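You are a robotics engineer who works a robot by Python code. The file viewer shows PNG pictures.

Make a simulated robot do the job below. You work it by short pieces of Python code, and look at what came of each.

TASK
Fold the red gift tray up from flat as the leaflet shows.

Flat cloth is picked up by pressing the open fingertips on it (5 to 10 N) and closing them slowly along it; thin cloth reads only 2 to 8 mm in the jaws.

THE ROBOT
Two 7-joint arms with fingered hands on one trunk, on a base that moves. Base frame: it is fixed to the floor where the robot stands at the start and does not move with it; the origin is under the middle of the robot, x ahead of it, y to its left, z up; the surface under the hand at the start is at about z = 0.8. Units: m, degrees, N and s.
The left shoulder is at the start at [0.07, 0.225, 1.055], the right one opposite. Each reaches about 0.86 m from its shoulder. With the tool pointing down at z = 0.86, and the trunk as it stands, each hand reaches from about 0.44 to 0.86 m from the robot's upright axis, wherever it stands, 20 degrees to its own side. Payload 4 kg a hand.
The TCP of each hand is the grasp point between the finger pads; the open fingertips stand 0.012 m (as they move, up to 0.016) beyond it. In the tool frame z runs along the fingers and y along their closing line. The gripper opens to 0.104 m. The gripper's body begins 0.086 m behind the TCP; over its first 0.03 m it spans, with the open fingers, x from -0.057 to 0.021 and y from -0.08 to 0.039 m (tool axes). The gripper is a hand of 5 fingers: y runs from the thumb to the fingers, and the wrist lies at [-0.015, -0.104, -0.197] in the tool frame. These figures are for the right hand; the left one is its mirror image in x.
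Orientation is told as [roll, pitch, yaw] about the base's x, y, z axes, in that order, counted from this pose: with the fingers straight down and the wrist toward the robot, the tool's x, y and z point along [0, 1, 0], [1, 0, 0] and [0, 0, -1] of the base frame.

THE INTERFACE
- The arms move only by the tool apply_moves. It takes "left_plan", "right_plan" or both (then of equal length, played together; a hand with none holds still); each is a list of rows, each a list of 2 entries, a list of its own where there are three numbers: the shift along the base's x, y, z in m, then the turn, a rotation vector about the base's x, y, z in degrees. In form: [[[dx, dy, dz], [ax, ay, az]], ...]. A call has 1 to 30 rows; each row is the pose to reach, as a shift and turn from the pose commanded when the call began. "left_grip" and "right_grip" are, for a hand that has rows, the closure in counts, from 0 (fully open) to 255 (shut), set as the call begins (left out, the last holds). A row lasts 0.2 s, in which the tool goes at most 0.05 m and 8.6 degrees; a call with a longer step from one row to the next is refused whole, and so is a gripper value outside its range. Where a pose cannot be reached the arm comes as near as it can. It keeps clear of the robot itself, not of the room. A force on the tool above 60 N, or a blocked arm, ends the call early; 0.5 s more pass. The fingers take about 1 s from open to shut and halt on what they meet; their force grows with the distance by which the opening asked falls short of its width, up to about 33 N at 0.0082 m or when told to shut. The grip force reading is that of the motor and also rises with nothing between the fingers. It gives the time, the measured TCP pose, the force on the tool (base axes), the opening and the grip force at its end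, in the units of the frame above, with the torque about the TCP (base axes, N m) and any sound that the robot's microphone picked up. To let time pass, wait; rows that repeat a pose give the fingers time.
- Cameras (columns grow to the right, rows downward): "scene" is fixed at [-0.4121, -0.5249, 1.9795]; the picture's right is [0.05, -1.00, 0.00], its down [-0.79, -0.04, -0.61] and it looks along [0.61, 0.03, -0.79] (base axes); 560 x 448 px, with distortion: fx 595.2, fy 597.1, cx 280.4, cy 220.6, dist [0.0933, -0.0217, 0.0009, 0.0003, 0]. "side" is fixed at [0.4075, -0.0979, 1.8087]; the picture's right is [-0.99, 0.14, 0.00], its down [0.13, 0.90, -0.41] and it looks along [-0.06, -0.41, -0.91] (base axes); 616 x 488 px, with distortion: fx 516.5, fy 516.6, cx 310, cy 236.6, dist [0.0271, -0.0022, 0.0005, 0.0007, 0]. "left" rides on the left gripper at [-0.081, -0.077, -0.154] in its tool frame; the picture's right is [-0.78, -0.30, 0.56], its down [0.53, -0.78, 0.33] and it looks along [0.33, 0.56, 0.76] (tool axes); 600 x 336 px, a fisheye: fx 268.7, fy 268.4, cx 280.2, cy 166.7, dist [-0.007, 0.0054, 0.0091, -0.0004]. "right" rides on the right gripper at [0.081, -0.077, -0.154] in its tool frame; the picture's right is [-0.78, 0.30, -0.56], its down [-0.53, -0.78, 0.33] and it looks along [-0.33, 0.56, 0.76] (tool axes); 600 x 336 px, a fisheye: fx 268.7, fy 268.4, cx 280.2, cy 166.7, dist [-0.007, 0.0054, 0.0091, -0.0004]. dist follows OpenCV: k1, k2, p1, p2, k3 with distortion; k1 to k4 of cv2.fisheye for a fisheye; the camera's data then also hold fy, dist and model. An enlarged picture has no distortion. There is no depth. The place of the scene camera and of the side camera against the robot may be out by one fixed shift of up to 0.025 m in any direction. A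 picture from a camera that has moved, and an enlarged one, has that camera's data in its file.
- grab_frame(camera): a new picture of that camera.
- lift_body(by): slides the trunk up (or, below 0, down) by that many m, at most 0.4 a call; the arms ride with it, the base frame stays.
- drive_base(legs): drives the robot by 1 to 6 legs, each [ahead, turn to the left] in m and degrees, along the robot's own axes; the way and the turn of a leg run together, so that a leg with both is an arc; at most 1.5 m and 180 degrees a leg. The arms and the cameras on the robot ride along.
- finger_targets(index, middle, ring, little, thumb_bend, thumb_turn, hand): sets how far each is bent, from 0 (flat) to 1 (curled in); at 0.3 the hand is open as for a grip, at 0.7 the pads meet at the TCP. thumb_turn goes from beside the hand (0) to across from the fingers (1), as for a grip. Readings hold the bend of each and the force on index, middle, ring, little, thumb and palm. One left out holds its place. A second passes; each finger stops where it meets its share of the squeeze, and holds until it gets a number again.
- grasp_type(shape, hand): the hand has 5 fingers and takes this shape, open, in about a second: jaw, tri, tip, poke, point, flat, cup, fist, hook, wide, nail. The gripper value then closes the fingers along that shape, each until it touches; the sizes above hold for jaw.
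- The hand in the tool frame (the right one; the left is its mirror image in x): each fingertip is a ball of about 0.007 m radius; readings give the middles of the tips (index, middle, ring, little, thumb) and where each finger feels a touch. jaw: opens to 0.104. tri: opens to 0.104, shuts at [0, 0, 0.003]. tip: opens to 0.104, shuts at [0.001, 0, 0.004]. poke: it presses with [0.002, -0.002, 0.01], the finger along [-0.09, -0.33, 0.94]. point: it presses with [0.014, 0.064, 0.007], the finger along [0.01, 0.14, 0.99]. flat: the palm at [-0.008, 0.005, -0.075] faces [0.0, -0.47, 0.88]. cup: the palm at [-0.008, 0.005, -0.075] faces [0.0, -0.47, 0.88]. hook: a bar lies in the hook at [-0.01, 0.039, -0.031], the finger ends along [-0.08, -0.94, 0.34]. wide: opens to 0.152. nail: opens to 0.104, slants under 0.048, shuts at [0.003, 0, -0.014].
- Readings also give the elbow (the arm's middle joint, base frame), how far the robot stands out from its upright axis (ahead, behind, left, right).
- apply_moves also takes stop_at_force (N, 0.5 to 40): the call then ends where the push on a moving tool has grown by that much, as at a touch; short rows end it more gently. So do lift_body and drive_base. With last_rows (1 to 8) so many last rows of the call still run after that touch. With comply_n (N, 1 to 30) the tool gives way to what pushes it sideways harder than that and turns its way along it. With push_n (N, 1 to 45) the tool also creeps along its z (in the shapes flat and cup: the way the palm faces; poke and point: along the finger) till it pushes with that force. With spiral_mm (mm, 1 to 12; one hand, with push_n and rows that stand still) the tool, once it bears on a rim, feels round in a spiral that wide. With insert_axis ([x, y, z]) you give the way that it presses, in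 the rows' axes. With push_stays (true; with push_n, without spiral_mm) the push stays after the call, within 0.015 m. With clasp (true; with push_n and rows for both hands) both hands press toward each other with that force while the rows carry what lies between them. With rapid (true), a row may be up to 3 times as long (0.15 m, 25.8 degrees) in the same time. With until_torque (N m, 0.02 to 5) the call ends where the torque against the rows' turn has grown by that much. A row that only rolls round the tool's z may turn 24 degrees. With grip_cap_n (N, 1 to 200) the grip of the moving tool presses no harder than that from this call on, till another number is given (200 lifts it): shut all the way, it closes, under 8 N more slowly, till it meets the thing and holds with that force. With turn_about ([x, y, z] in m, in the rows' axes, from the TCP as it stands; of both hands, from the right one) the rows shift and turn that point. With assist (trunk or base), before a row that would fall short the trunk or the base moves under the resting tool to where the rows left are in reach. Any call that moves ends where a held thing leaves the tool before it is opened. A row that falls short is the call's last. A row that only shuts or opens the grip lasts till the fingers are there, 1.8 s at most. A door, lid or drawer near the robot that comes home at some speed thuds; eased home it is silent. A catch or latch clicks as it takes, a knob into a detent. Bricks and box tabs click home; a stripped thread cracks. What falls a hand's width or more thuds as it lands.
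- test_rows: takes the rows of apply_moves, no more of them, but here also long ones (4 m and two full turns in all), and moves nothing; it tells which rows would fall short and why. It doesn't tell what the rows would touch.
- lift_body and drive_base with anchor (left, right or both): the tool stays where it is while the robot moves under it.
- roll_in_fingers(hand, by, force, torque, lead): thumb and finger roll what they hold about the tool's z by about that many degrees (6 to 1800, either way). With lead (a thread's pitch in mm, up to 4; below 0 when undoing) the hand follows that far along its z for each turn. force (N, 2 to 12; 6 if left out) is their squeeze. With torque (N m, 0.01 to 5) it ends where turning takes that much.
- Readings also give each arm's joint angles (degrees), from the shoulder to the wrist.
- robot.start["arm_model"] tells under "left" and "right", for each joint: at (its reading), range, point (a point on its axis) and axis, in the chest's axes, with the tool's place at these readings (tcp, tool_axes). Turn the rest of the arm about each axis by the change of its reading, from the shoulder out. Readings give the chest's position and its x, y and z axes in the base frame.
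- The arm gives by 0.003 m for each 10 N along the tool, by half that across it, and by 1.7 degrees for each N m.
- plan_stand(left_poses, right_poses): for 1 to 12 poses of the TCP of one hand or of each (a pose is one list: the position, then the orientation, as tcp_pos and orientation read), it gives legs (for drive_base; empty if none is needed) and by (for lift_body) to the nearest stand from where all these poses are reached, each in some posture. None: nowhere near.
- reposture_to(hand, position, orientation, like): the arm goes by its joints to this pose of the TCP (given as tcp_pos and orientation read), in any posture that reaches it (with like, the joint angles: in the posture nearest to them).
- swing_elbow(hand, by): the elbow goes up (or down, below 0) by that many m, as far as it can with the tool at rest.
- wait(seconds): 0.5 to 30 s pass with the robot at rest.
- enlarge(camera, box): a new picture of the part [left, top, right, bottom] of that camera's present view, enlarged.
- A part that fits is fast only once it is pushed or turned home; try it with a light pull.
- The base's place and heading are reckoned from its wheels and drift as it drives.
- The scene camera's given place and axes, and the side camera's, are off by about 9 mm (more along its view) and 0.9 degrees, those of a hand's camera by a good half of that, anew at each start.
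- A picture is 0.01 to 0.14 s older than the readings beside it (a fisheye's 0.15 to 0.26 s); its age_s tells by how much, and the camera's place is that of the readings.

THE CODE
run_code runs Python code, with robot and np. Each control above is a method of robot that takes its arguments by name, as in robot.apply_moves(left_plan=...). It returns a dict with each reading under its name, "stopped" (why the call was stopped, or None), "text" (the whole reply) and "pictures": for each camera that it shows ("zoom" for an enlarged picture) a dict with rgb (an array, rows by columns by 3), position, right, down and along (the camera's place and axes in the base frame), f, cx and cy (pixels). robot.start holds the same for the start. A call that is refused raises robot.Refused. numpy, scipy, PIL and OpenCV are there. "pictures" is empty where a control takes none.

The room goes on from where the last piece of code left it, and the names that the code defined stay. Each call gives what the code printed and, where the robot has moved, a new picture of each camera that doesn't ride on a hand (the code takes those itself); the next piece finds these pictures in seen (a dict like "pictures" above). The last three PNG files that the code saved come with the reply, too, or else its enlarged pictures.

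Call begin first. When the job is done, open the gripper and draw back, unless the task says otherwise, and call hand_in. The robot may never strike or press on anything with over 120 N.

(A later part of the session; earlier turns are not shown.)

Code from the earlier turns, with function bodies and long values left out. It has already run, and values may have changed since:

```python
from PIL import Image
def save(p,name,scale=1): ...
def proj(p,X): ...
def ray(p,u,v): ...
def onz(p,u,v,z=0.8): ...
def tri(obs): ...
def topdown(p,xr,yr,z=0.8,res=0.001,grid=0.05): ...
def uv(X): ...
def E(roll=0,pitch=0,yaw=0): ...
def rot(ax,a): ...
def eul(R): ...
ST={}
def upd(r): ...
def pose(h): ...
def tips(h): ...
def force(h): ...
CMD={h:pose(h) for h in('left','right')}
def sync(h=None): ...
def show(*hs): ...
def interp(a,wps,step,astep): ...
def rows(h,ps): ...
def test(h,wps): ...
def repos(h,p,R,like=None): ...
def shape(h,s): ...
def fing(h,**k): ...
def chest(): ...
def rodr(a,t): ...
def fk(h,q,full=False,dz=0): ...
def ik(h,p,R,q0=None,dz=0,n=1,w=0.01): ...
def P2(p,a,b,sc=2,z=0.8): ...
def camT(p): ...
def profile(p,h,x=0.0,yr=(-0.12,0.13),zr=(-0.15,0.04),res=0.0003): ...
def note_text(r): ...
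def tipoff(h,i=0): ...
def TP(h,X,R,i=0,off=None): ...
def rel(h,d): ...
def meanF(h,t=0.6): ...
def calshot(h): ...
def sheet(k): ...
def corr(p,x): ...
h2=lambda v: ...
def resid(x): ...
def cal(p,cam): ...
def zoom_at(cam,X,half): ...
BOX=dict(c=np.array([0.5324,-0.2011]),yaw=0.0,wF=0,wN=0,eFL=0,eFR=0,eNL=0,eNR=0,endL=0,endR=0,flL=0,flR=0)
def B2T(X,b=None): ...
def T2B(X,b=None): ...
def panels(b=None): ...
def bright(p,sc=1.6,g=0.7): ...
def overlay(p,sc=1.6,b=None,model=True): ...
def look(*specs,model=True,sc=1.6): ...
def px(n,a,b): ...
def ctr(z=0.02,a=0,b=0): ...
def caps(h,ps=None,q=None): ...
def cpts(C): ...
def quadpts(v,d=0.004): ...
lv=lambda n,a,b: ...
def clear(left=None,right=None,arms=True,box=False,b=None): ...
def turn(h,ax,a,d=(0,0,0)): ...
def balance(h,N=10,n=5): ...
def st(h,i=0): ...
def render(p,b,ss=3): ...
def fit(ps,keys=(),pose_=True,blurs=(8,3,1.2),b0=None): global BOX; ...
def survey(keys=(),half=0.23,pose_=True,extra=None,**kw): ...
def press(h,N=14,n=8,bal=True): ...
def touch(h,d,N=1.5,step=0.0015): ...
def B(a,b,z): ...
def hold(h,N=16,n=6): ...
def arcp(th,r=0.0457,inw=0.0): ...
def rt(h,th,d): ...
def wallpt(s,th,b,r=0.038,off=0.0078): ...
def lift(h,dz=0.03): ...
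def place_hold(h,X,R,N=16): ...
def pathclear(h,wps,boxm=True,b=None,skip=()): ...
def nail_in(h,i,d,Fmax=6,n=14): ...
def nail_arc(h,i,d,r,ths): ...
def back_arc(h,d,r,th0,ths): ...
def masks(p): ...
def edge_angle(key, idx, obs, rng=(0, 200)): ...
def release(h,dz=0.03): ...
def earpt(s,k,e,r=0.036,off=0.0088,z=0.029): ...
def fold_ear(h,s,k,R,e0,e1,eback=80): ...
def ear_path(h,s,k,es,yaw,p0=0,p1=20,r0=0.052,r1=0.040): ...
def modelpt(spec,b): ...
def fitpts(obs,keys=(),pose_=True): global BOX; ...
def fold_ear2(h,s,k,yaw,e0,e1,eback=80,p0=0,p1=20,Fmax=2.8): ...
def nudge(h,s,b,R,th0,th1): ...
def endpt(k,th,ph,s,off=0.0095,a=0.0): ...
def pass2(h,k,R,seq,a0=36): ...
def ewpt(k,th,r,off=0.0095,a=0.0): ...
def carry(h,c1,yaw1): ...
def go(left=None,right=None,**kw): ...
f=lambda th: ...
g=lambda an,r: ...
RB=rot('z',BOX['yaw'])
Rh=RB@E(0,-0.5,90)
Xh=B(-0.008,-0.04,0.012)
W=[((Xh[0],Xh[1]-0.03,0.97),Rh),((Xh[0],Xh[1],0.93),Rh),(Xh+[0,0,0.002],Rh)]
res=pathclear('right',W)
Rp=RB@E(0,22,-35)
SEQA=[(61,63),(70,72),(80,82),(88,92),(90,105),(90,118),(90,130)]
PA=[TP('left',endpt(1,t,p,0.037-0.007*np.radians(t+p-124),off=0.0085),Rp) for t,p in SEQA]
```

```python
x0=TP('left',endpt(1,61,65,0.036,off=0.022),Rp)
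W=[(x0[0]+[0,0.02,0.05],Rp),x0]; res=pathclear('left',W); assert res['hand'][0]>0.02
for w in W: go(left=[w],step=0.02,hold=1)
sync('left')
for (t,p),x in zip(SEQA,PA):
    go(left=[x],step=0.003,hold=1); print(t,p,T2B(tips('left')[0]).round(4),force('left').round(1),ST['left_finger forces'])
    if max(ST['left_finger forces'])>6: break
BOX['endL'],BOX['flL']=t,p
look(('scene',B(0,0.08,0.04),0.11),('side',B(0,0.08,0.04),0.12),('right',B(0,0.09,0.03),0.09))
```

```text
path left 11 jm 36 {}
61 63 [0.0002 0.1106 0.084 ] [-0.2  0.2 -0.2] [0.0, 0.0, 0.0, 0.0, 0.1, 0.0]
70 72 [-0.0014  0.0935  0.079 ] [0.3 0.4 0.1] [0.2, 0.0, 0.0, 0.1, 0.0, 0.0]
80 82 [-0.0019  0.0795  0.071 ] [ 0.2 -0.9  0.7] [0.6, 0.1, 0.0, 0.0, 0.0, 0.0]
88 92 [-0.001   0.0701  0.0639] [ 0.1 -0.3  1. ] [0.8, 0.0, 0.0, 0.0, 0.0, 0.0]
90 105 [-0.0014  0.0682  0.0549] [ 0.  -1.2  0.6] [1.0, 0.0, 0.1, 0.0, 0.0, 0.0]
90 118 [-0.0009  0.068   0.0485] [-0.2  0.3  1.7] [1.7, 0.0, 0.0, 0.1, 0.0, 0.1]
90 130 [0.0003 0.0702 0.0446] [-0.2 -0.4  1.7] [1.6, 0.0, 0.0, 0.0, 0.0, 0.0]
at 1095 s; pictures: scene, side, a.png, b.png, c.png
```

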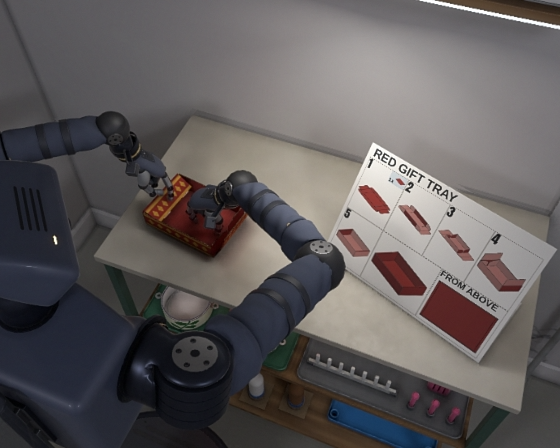

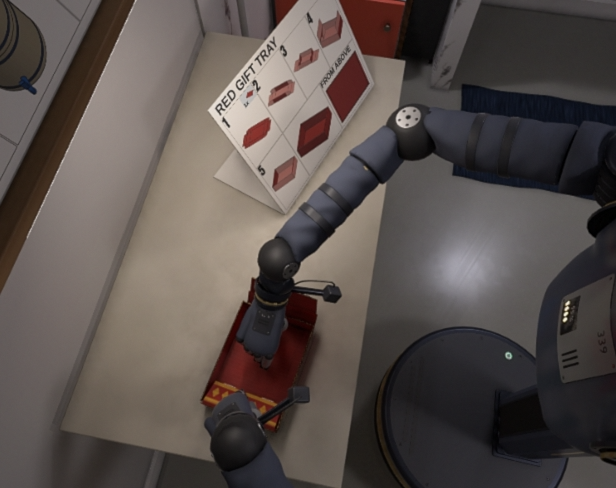

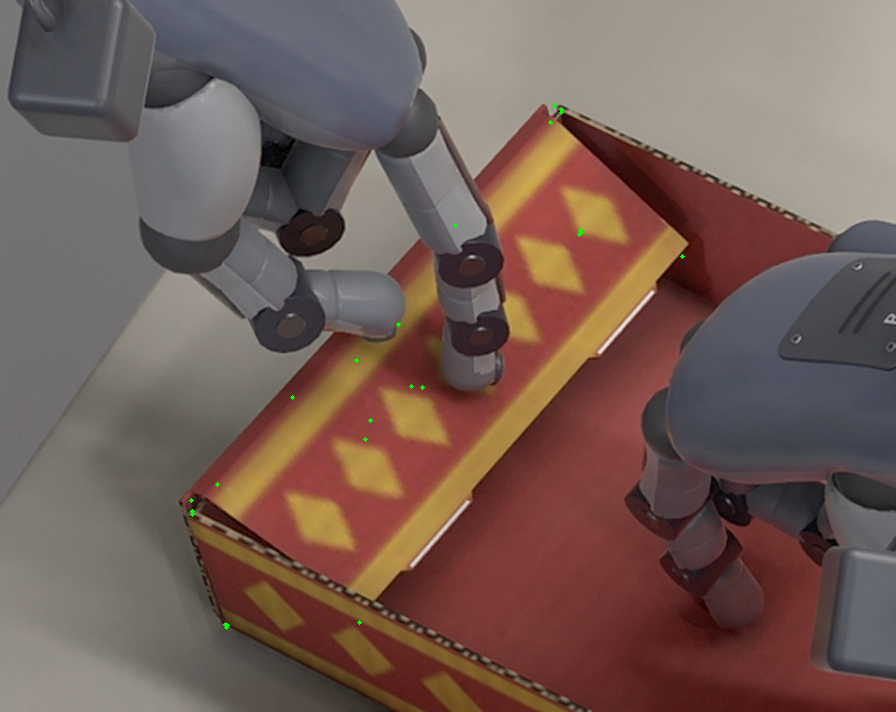

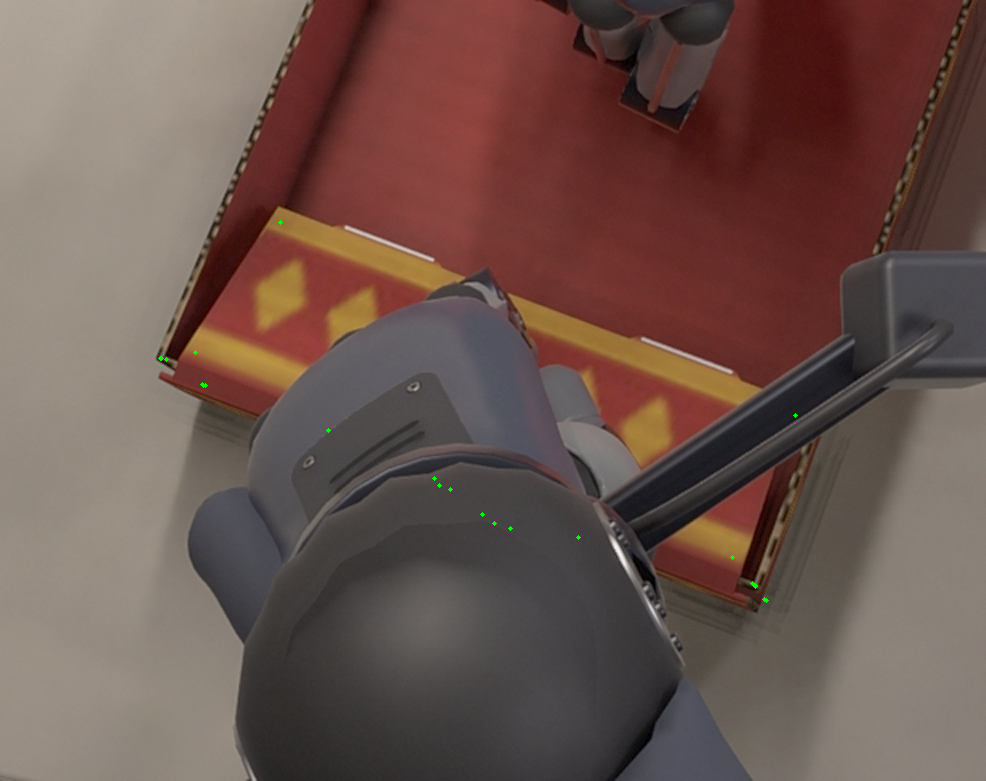

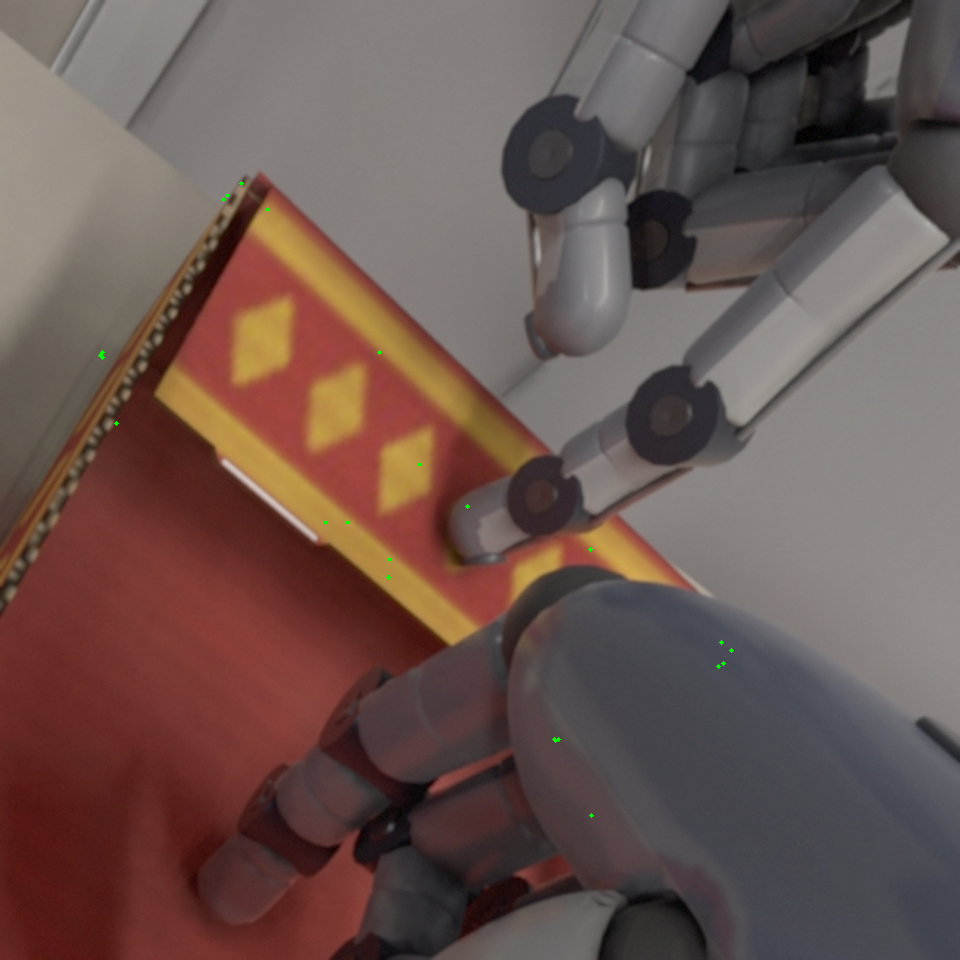

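```python
for t,p,s in ((90,138,0.0255),(90,146,0.025),(90,153,0.0245)):
    go(left=[TP('left',endpt(1,t,p,s,off=0.0085),Rp)],step=0.002,hold=1); print(t,p,T2B(tips('left')[0]).round(4),force('left').round(1),ST['left_finger forces'])
    if max(ST['left_finger forces'])>6: break
BOX['flL']=p
p_=zoom_at('right',B(0,0.09,0.03),0.09); Image.fromarray(overlay(p_,model=False)).save('c.png')
go(left=[TP('left',x,Rp) for x in (B(0,0.070,0.045),B(0,0.072,0.062),B(0,0.088,0.078),B(0,0.11,0.095),B(0,0.14,0.13))],step=0.004); sync('left')
shape('left','jaw'); go(left=[CMD['left']],left_grip=150,hold=8); print(ST['left_fingertips'],ST['left_opening'])
BOX['endL']=62; BOX['flL']=100
look(('scene',B(0,0.08,0.04),0.11),('side',B(0,0.08,0.04),0.12))
Image.fromarray(overlay(p_,model=False)).save('c.png')
```

```text
90 138 [-0.0011  0.0735  0.0378] [-0.9 -1.2  1.7] [1.6, 0.0, 0.0, 0.1, 0.1, 0.0]
90 146 [-0.      0.0737  0.0361] [-0.6 -1.7  2.7] [2.0, 0.0, 0.0, 0.1, 0.1, 0.0]
90 153 [0.0001 0.0771 0.0341] [-1.2 -1.6  1.2] [2.3, 0.1, 0.0, 0.0, 0.0, 0.0]
[[-0.0056, 0.0286, 0.0035], [0.0109, 0.029, 0.0042], [0.027, 0.0296, 0.0003], [0.0436, 0.0317, -0.0112], [-0.0006, -0.029, 0.0033]] 0.0432
at 1110 s; pictures: scene, side, a.png, b.png, c.png
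```

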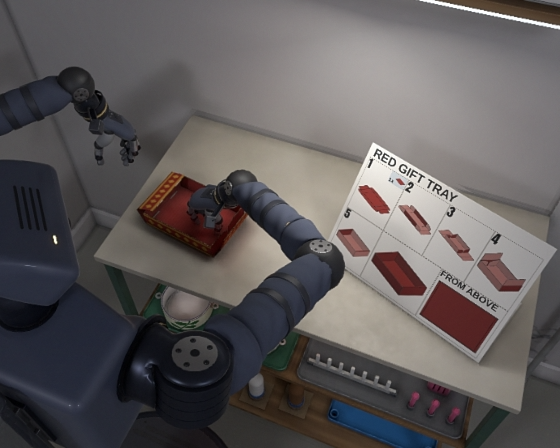

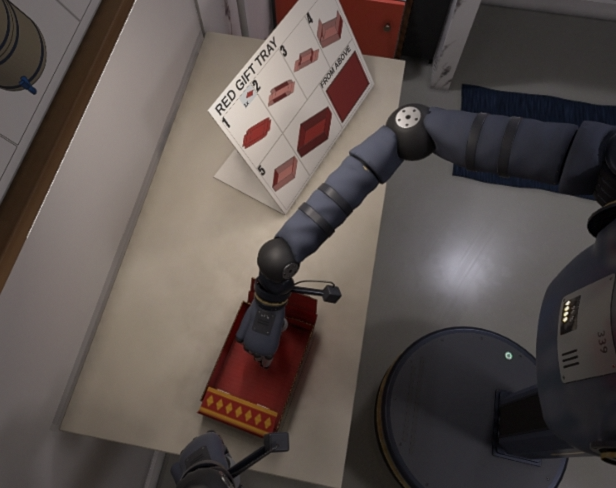

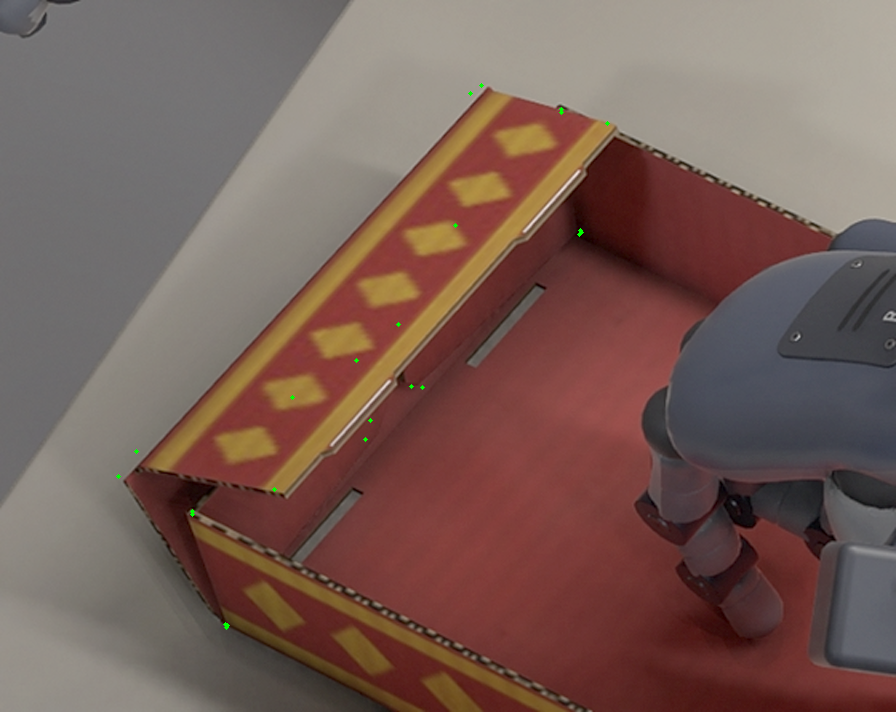

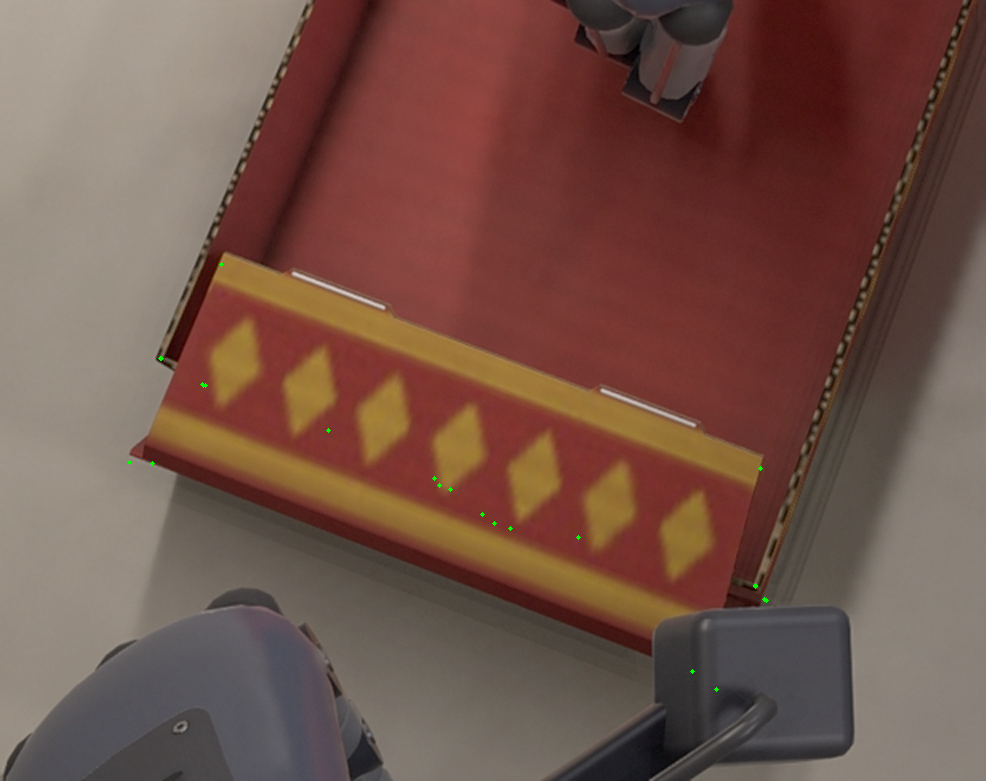

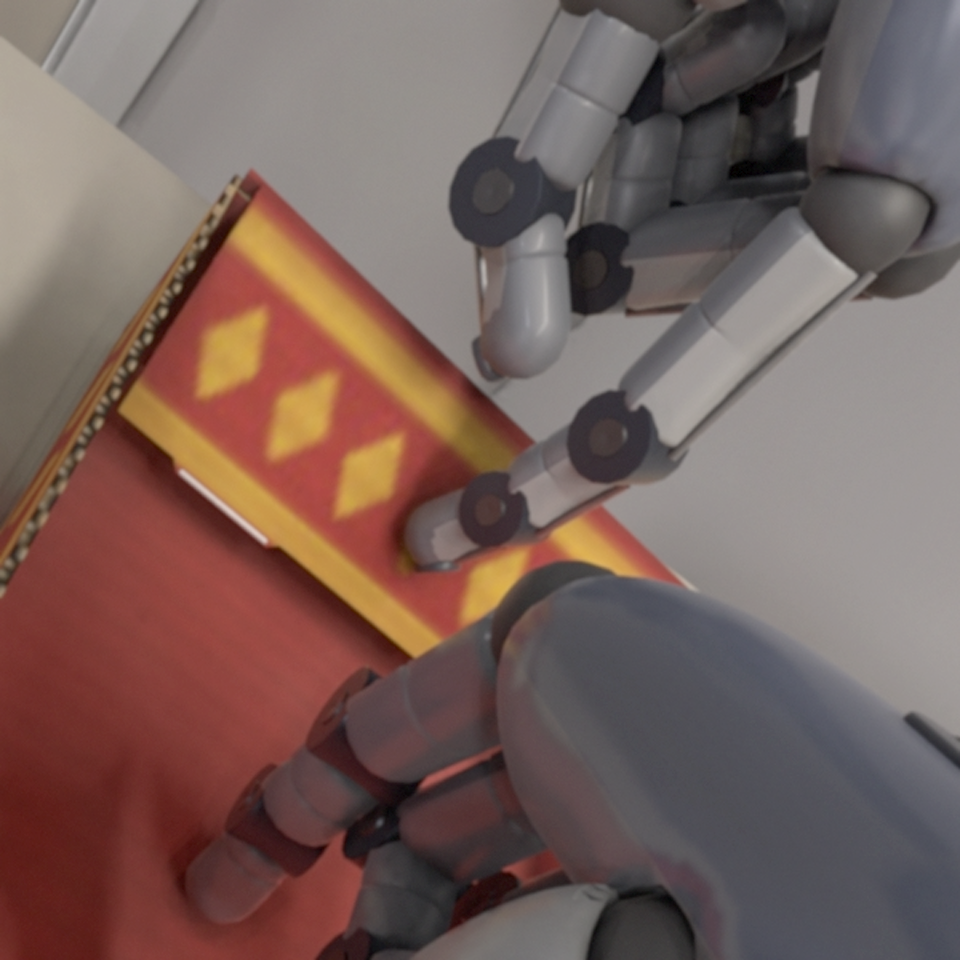

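```python
def jaw_pose(h,k,R,th,ph,s,gap,a=-0.008,off=0.0085):
    X=T2B(endpt(k,th,ph,s,off=off)); c=B(a,X[1]+k*gap/2,X[2]+0.004)
    return (c,R)
def gripfor(gap): return int(round(255*(1-(gap-0.0145)/0.1045)))
def jst(h):
    t=T2B(tips(h)); print('idx',t[0].round(4)[1:],'th',t[4].round(4)[1:],'F',force(h).round(1),ST[h+'_finger forces'],'open',ST[h+'_opening'])
Rj=RB@E(0,0,-90)
SEQB=[(64,100,0.040),(75,102,0.039),(85,108,0.037)]
PB=[jaw_pose('left',1,Rj,t,p,s,0.0576) for t,p,s in SEQB]
W=[(PB[0][0]+[0,0,0.06],Rj),(PB[0][0]+[0,0,0.006],Rj)]; res=pathclear('left',W+PB,boxm=False); assert res['hand'][0]>0.006
for w in W: go(left=[w],step=0.015,hold=1)
sync('left'); jst('left')
for x in PB: go(left=[x],step=0.003,hold=1); jst('left')
print(clear())
BOX['endL'],BOX['flL']=85,108
look(('scene',B(0,0.08,0.04),0.11),('left',B(0,0.09,0.04),0.07),('right',B(0,0.09,0.03),0.09),model=False)
```

```text
path left 15 jm 36 {'hand': (0.019, 'f1/palm', 14), 'table': (0.045, 'thumb', 14)}
idx [0.0827 0.0735] th [0.1403 0.0737] F [-0.8  0.  -0.2] [0.0, 0.0, 0.0, 0.0, 0.0, 0.1] open 0.0432
idx [0.0832 0.069 ] th [0.1408 0.0692] F [0.2 0.3 0.3] [0.0, 0.0, 0.0, 0.0, 0.0, 0.1] open 0.0432
idx [0.0703 0.0637] th [0.1279 0.0639] F [ 0.5 -0.5 -0.4] [0.4, 0.0, 0.0, 0.1, 0.0, 0.0] open 0.0432
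idx [0.0615 0.0528] th [0.1198 0.0541] F [-0.1 -0.3 -1. ] [0.0, 0.4, 0.0, 0.0, 0.0, 0.1] open 0.0437
{'left-leaf': ('f1', (0.372)), 'right-leaf': ('fore', (0.189)), 'hands': ('f1', 'palm', (0.019))}
at 1117 s; pictures: scene, side, a.png, b.png, c.png
```

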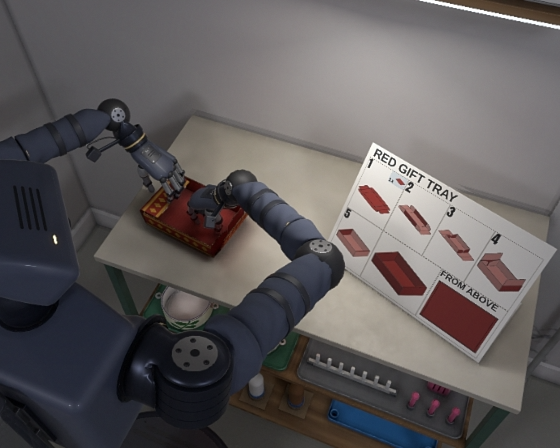

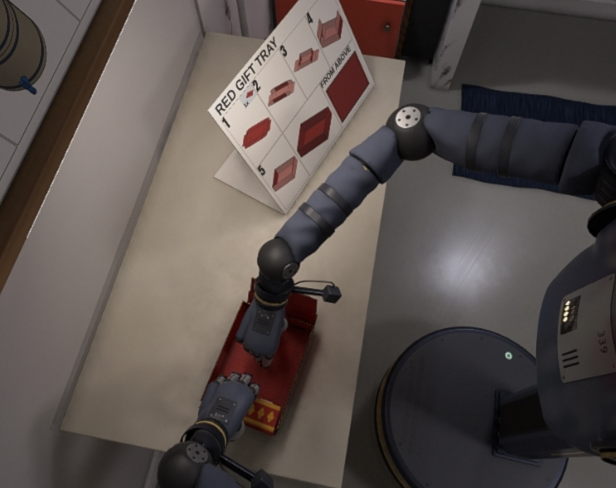

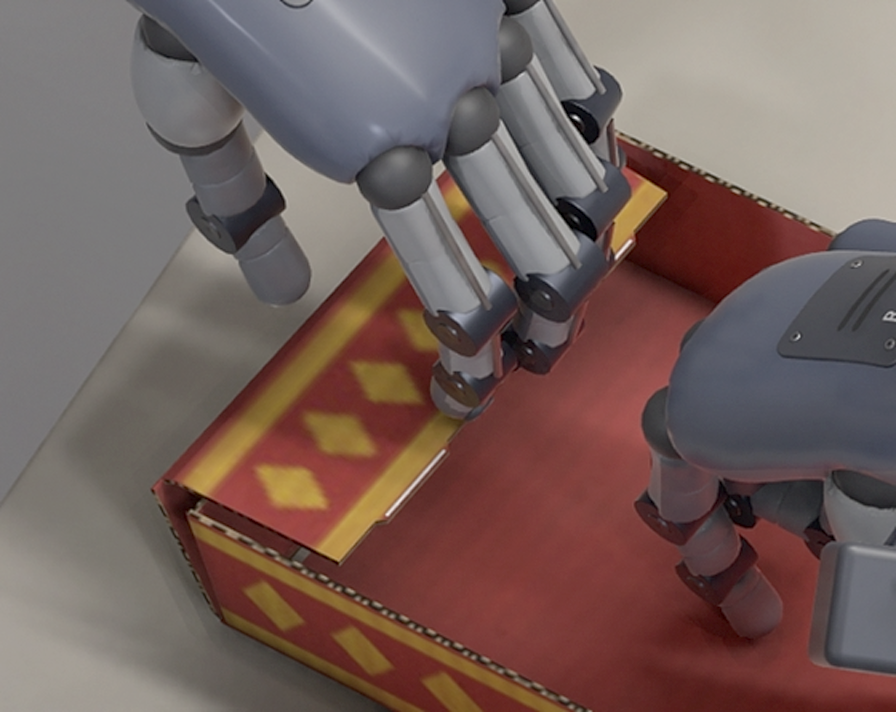

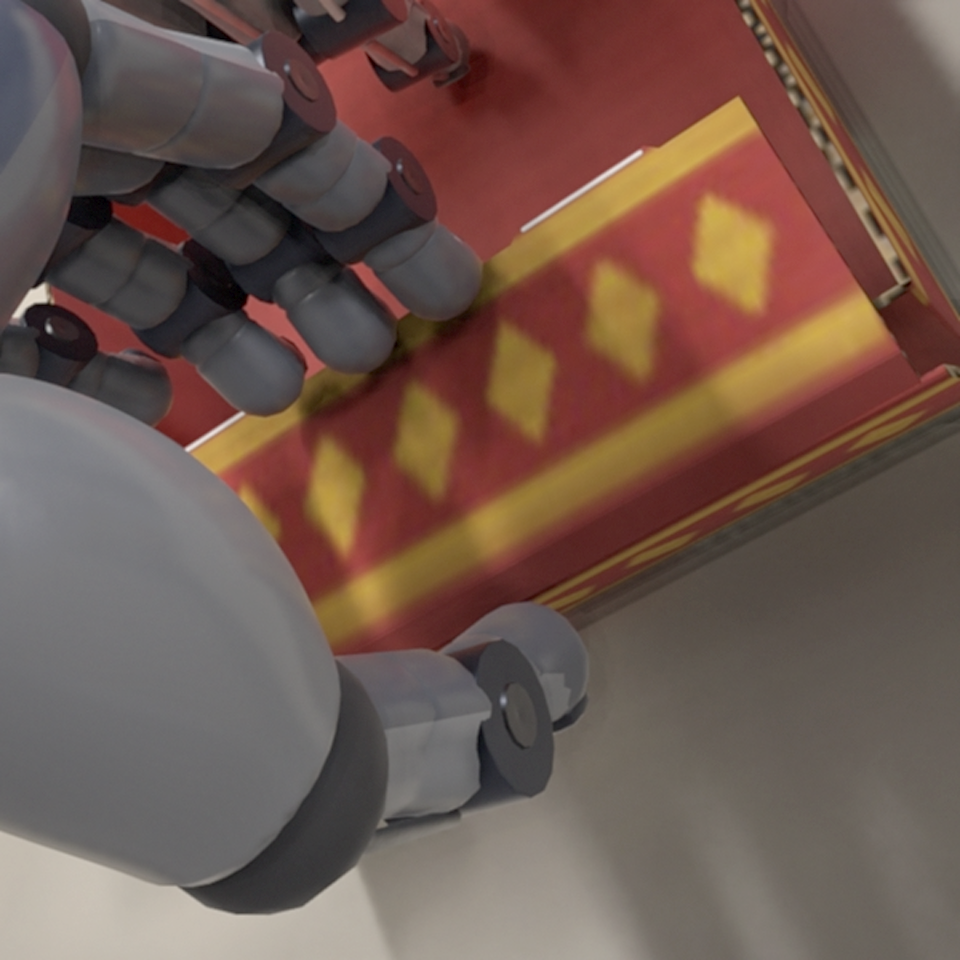

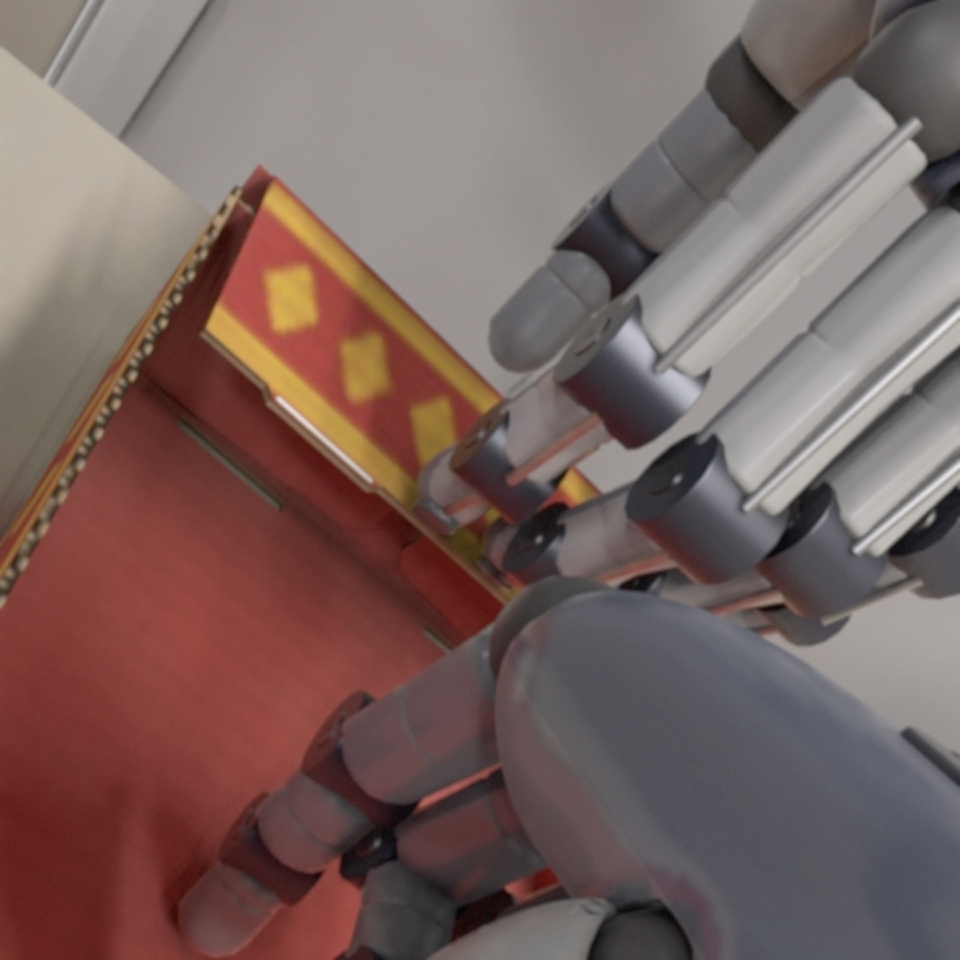

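```python
def jaw_step(h,k,R,bf,z,bt,a=-0.008,**kw):
    gap=bt-bf; g=min(255,gripfor(gap))
    r=go(**{h:[(B(a,k*(bf+bt)/2,z+0.0035),R)],h+'_grip':g},step=0.0025,hold=3,**kw); print(g,end=' '); jst(h); return r
for bf,z,bt in ((0.062,0.047,0.115),(0.063,0.042,0.1105),(0.066,0.036,0.1095),(0.070,0.031,0.1092),(0.075,0.027,0.1090)):
    jaw_step('left',1,Rj,bf,z,bt,grip_cap_n=12)
    if max(ST['left_finger forces'])>8: break
look(('scene',B(0,0.08,0.04),0.11),('left',B(0,0.09,0.04),0.07),('right',B(0,0.09,0.03),0.09),model=False)
```

```text
161 idx [0.0621 0.0471] th [0.118  0.0481] F [ 0.7 -0.8  0.1] [0.0, 0.6, 0.0, 0.0, 0.0, 0.1] open 0.0372
174 idx [0.0661 0.043 ] th [0.108  0.0434] F [-0.1 -0.3  1. ] [0.5, 0.5, 0.1, 0.0, 0.8, 0.0] open 0.0291
184 idx [0.0652 0.036 ] th [0.1085 0.0367] F [ 1.1 -0.4  0.8] [0.0, 0.9, 0.0, 0.1, 0.0, 0.0] open 0.0292
195 idx [0.0704 0.0351] th [0.1085 0.0336] F [-0.6  1.4  0. ] [0.0, 0.3, 0.6, 0.0, 0.8, 0.1] open 0.024
207 idx [0.0751 0.0277] th [0.1088 0.029 ] F [-0.2 -0.7  1.9] [0.1, 1.1, 0.1, 0.0, 0.5, 0.0] open 0.0187
at 1125 s; pictures: scene, side, a.png, b.png, c.png
```

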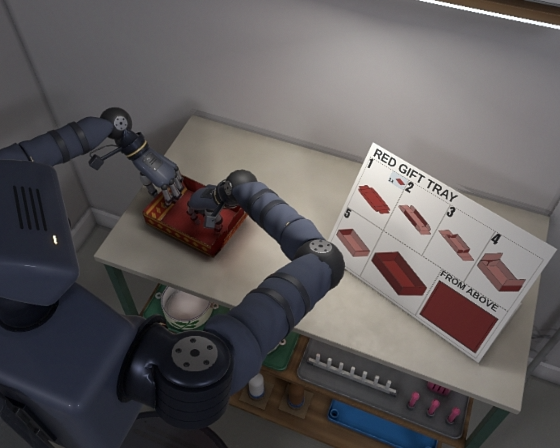

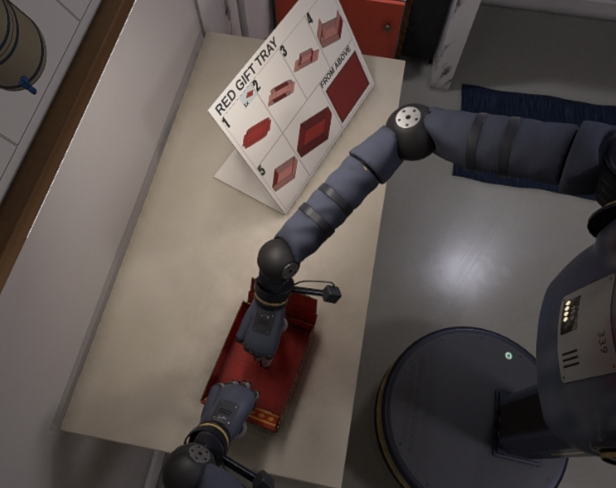

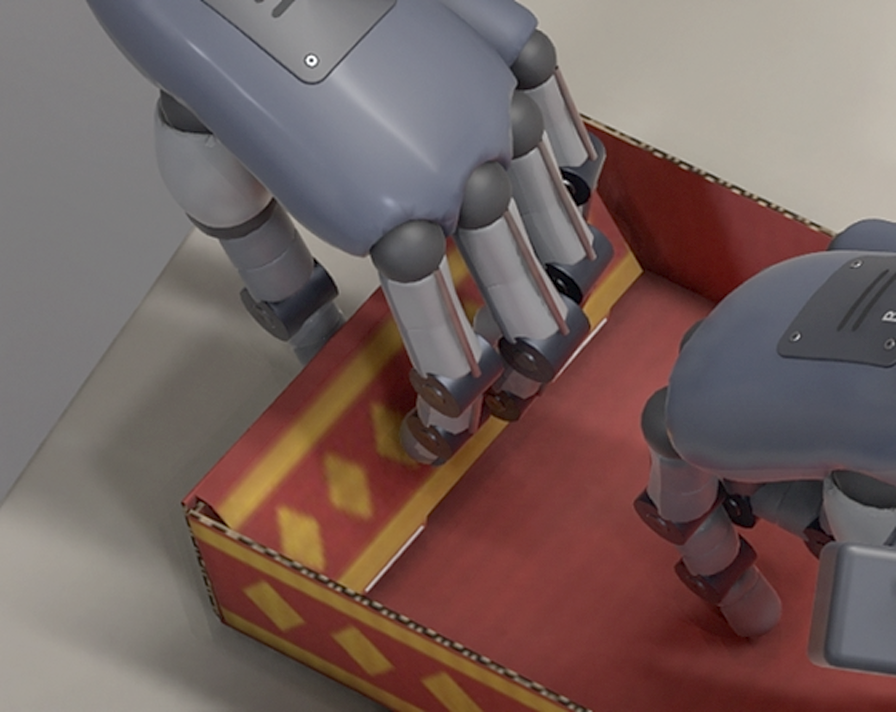

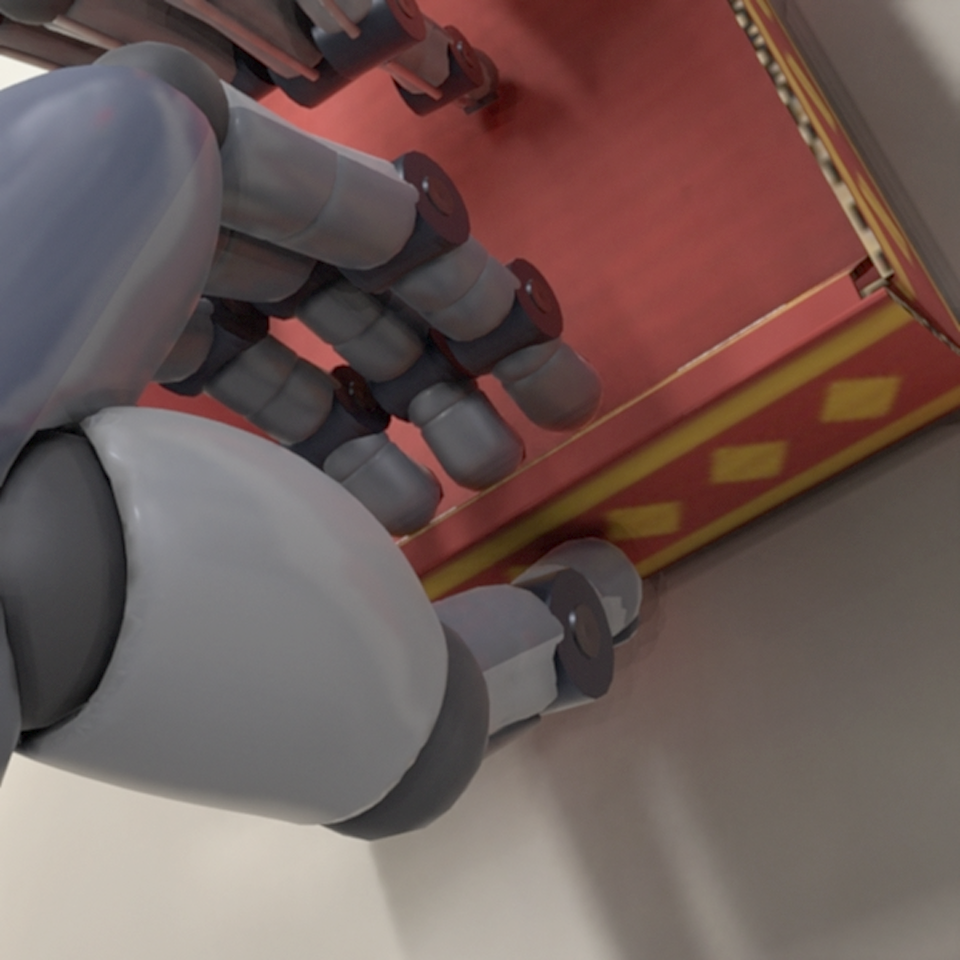

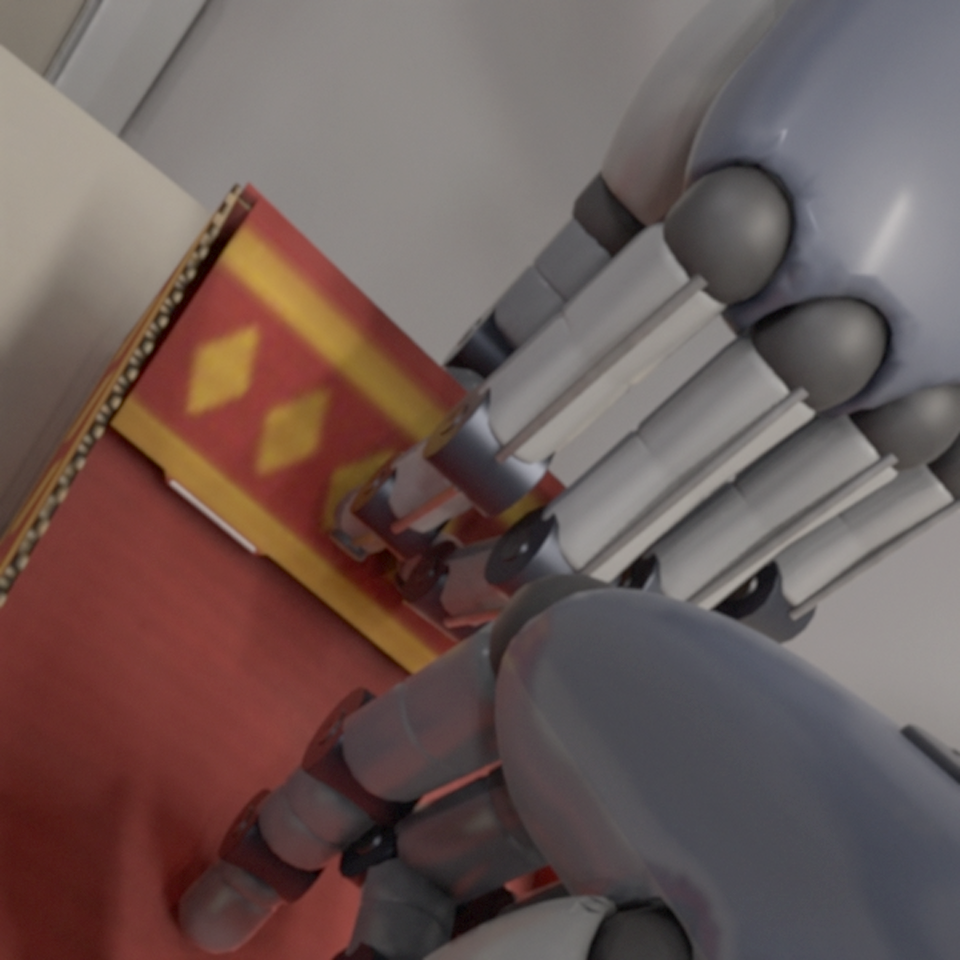

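```python
for bf,z,bt in ((0.080,0.024,0.1085),(0.0845,0.0225,0.108),(0.089,0.022,0.1075)):
    r=jaw_step('left',1,Rj,bf,z,bt,grip_cap_n=12)
    if max(ST['left_finger forces'])>10: break
print([l for l in r['text'].split('\n') if 'sound' in l or 'click' in l or 'heard' in l])
look(('scene',B(0,0.08,0.03),0.10),('left',B(0,0.09,0.04),0.07),('right',B(-0.03,0.09,0.015),0.06),model=False)
```

```text
221 idx [0.0803 0.0271] th [0.1052 0.0277] F [-0.6  1.6  3.5] [2.9, 3.1, 0.3, 0.0, 7.7, 0.1] open 0.014
233 idx [0.0821 0.026 ] th [0.1055 0.0272] F [-0.3 -0.7  5.3] [4.2, 4.7, 1.2, 0.1, 9.4, 0.0] open 0.015
245 idx [0.0833 0.0258] th [0.1078 0.0261] F [ 0.4 -3.4  5.3] [5.0, 5.5, 1.2, 0.1, 8.7, 0.0] open 0.0144
[]
at 1128 s; pictures: scene, side, a.png, b.png, c.png
```

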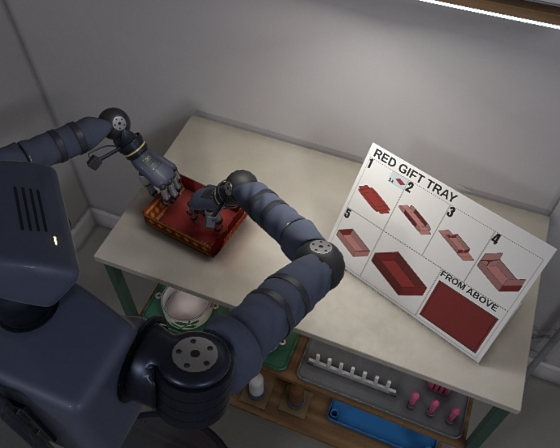

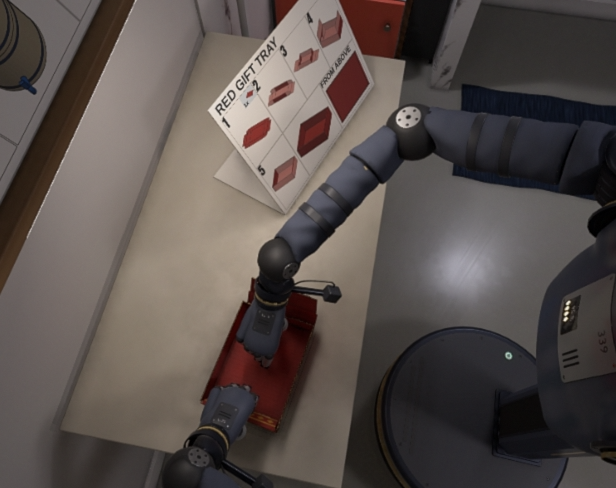

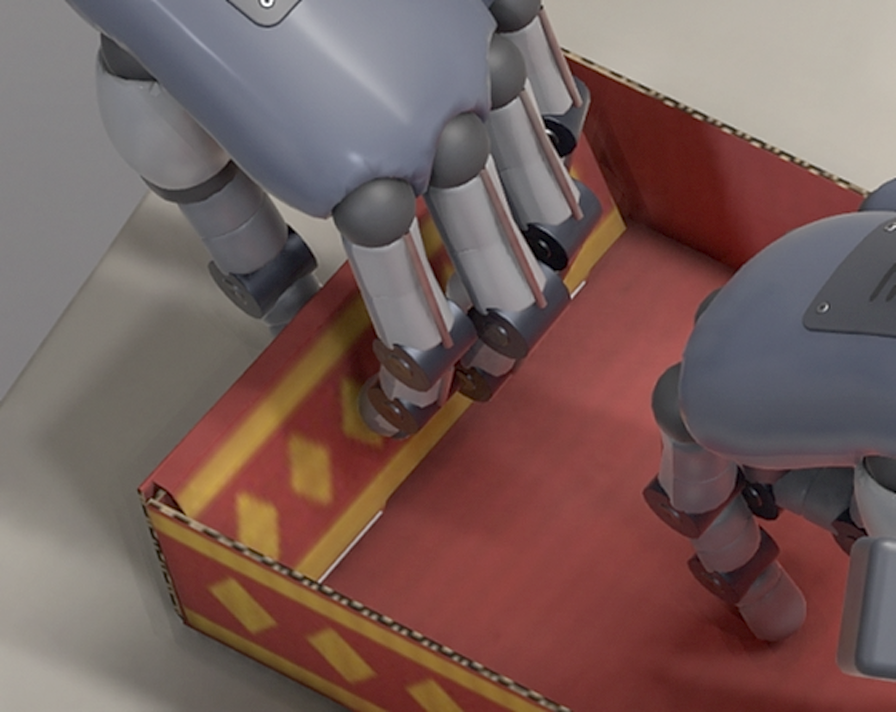

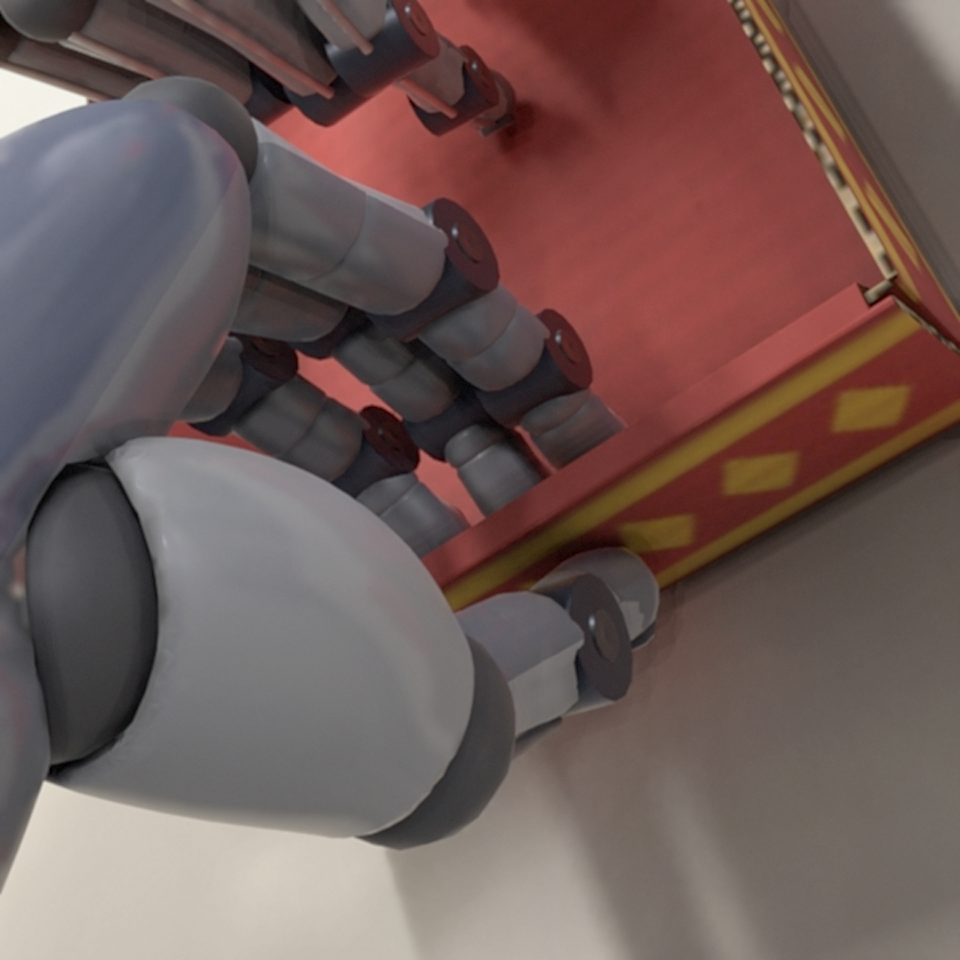

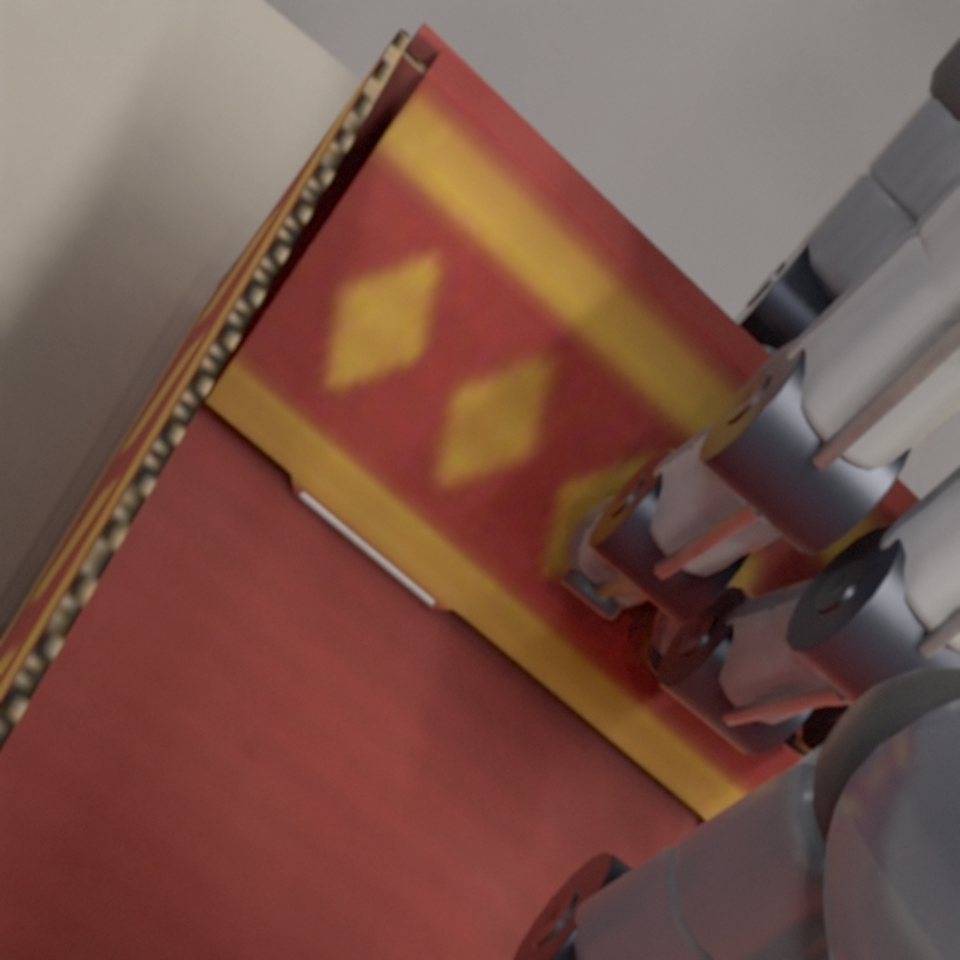

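```python
def heard(r): return [l for l in r['text'].split('\n') if any(w in l.lower() for w in('sound','click','heard','crack','microphone'))]
for dz in (0.0015,0.0015,0.0015):
    r=go(left=[rel('left',np.array([0,0,dz])-RB[:,1]*0.0004)],step=0.001,hold=3); jst('left'); print(heard(r))
    if force('left')[2]<-2: break
r=go(left=[CMD['left']],left_grip=255,grip_cap_n=18,hold=6); jst('left'); print(heard(r)); st('right')
look(('scene',B(0,0.08,0.03),0.10),('right',B(-0.03,0.09,0.015),0.06),model=False)
```

```text
idx [0.0846 0.0255] th [0.1079 0.0262] F [ 0.1 -2.   4.4] [4.6, 5.1, 1.2, 0.1, 8.6, 0.0] open 0.0143
[]
idx [0.0837 0.0261] th [0.1077 0.0267] F [-0.5 -2.8  3. ] [4.5, 4.5, 1.0, 0.0, 8.2, 0.0] open 0.0133
[]
idx [0.0847 0.026 ] th [0.1087 0.0266] F [-0.3 -3.2 -0.2] [4.1, 4.2, 0.9, 0.1, 7.3, 0.0] open 0.0131
[]
idx [0.0856 0.0269] th [0.1081 0.0271] F [-0.6 -2.5 -0.5] [7.7, 6.2, 0.9, 0.0, 13.0, 0.1] open 0.0114
[]
r tip [ 0.5163 -0.1144  0.8093] F [-0.9 -1.7 12.3] ff [3.7, 0.0, 0.0, 0.1, 8.5, 0.1] [[0.0029, 0.0293, 0.0115], None, None, None, [0.0047, -0.0333, 0.0121]]
at 1133 s; pictures: scene, side, a.png, b.png
```

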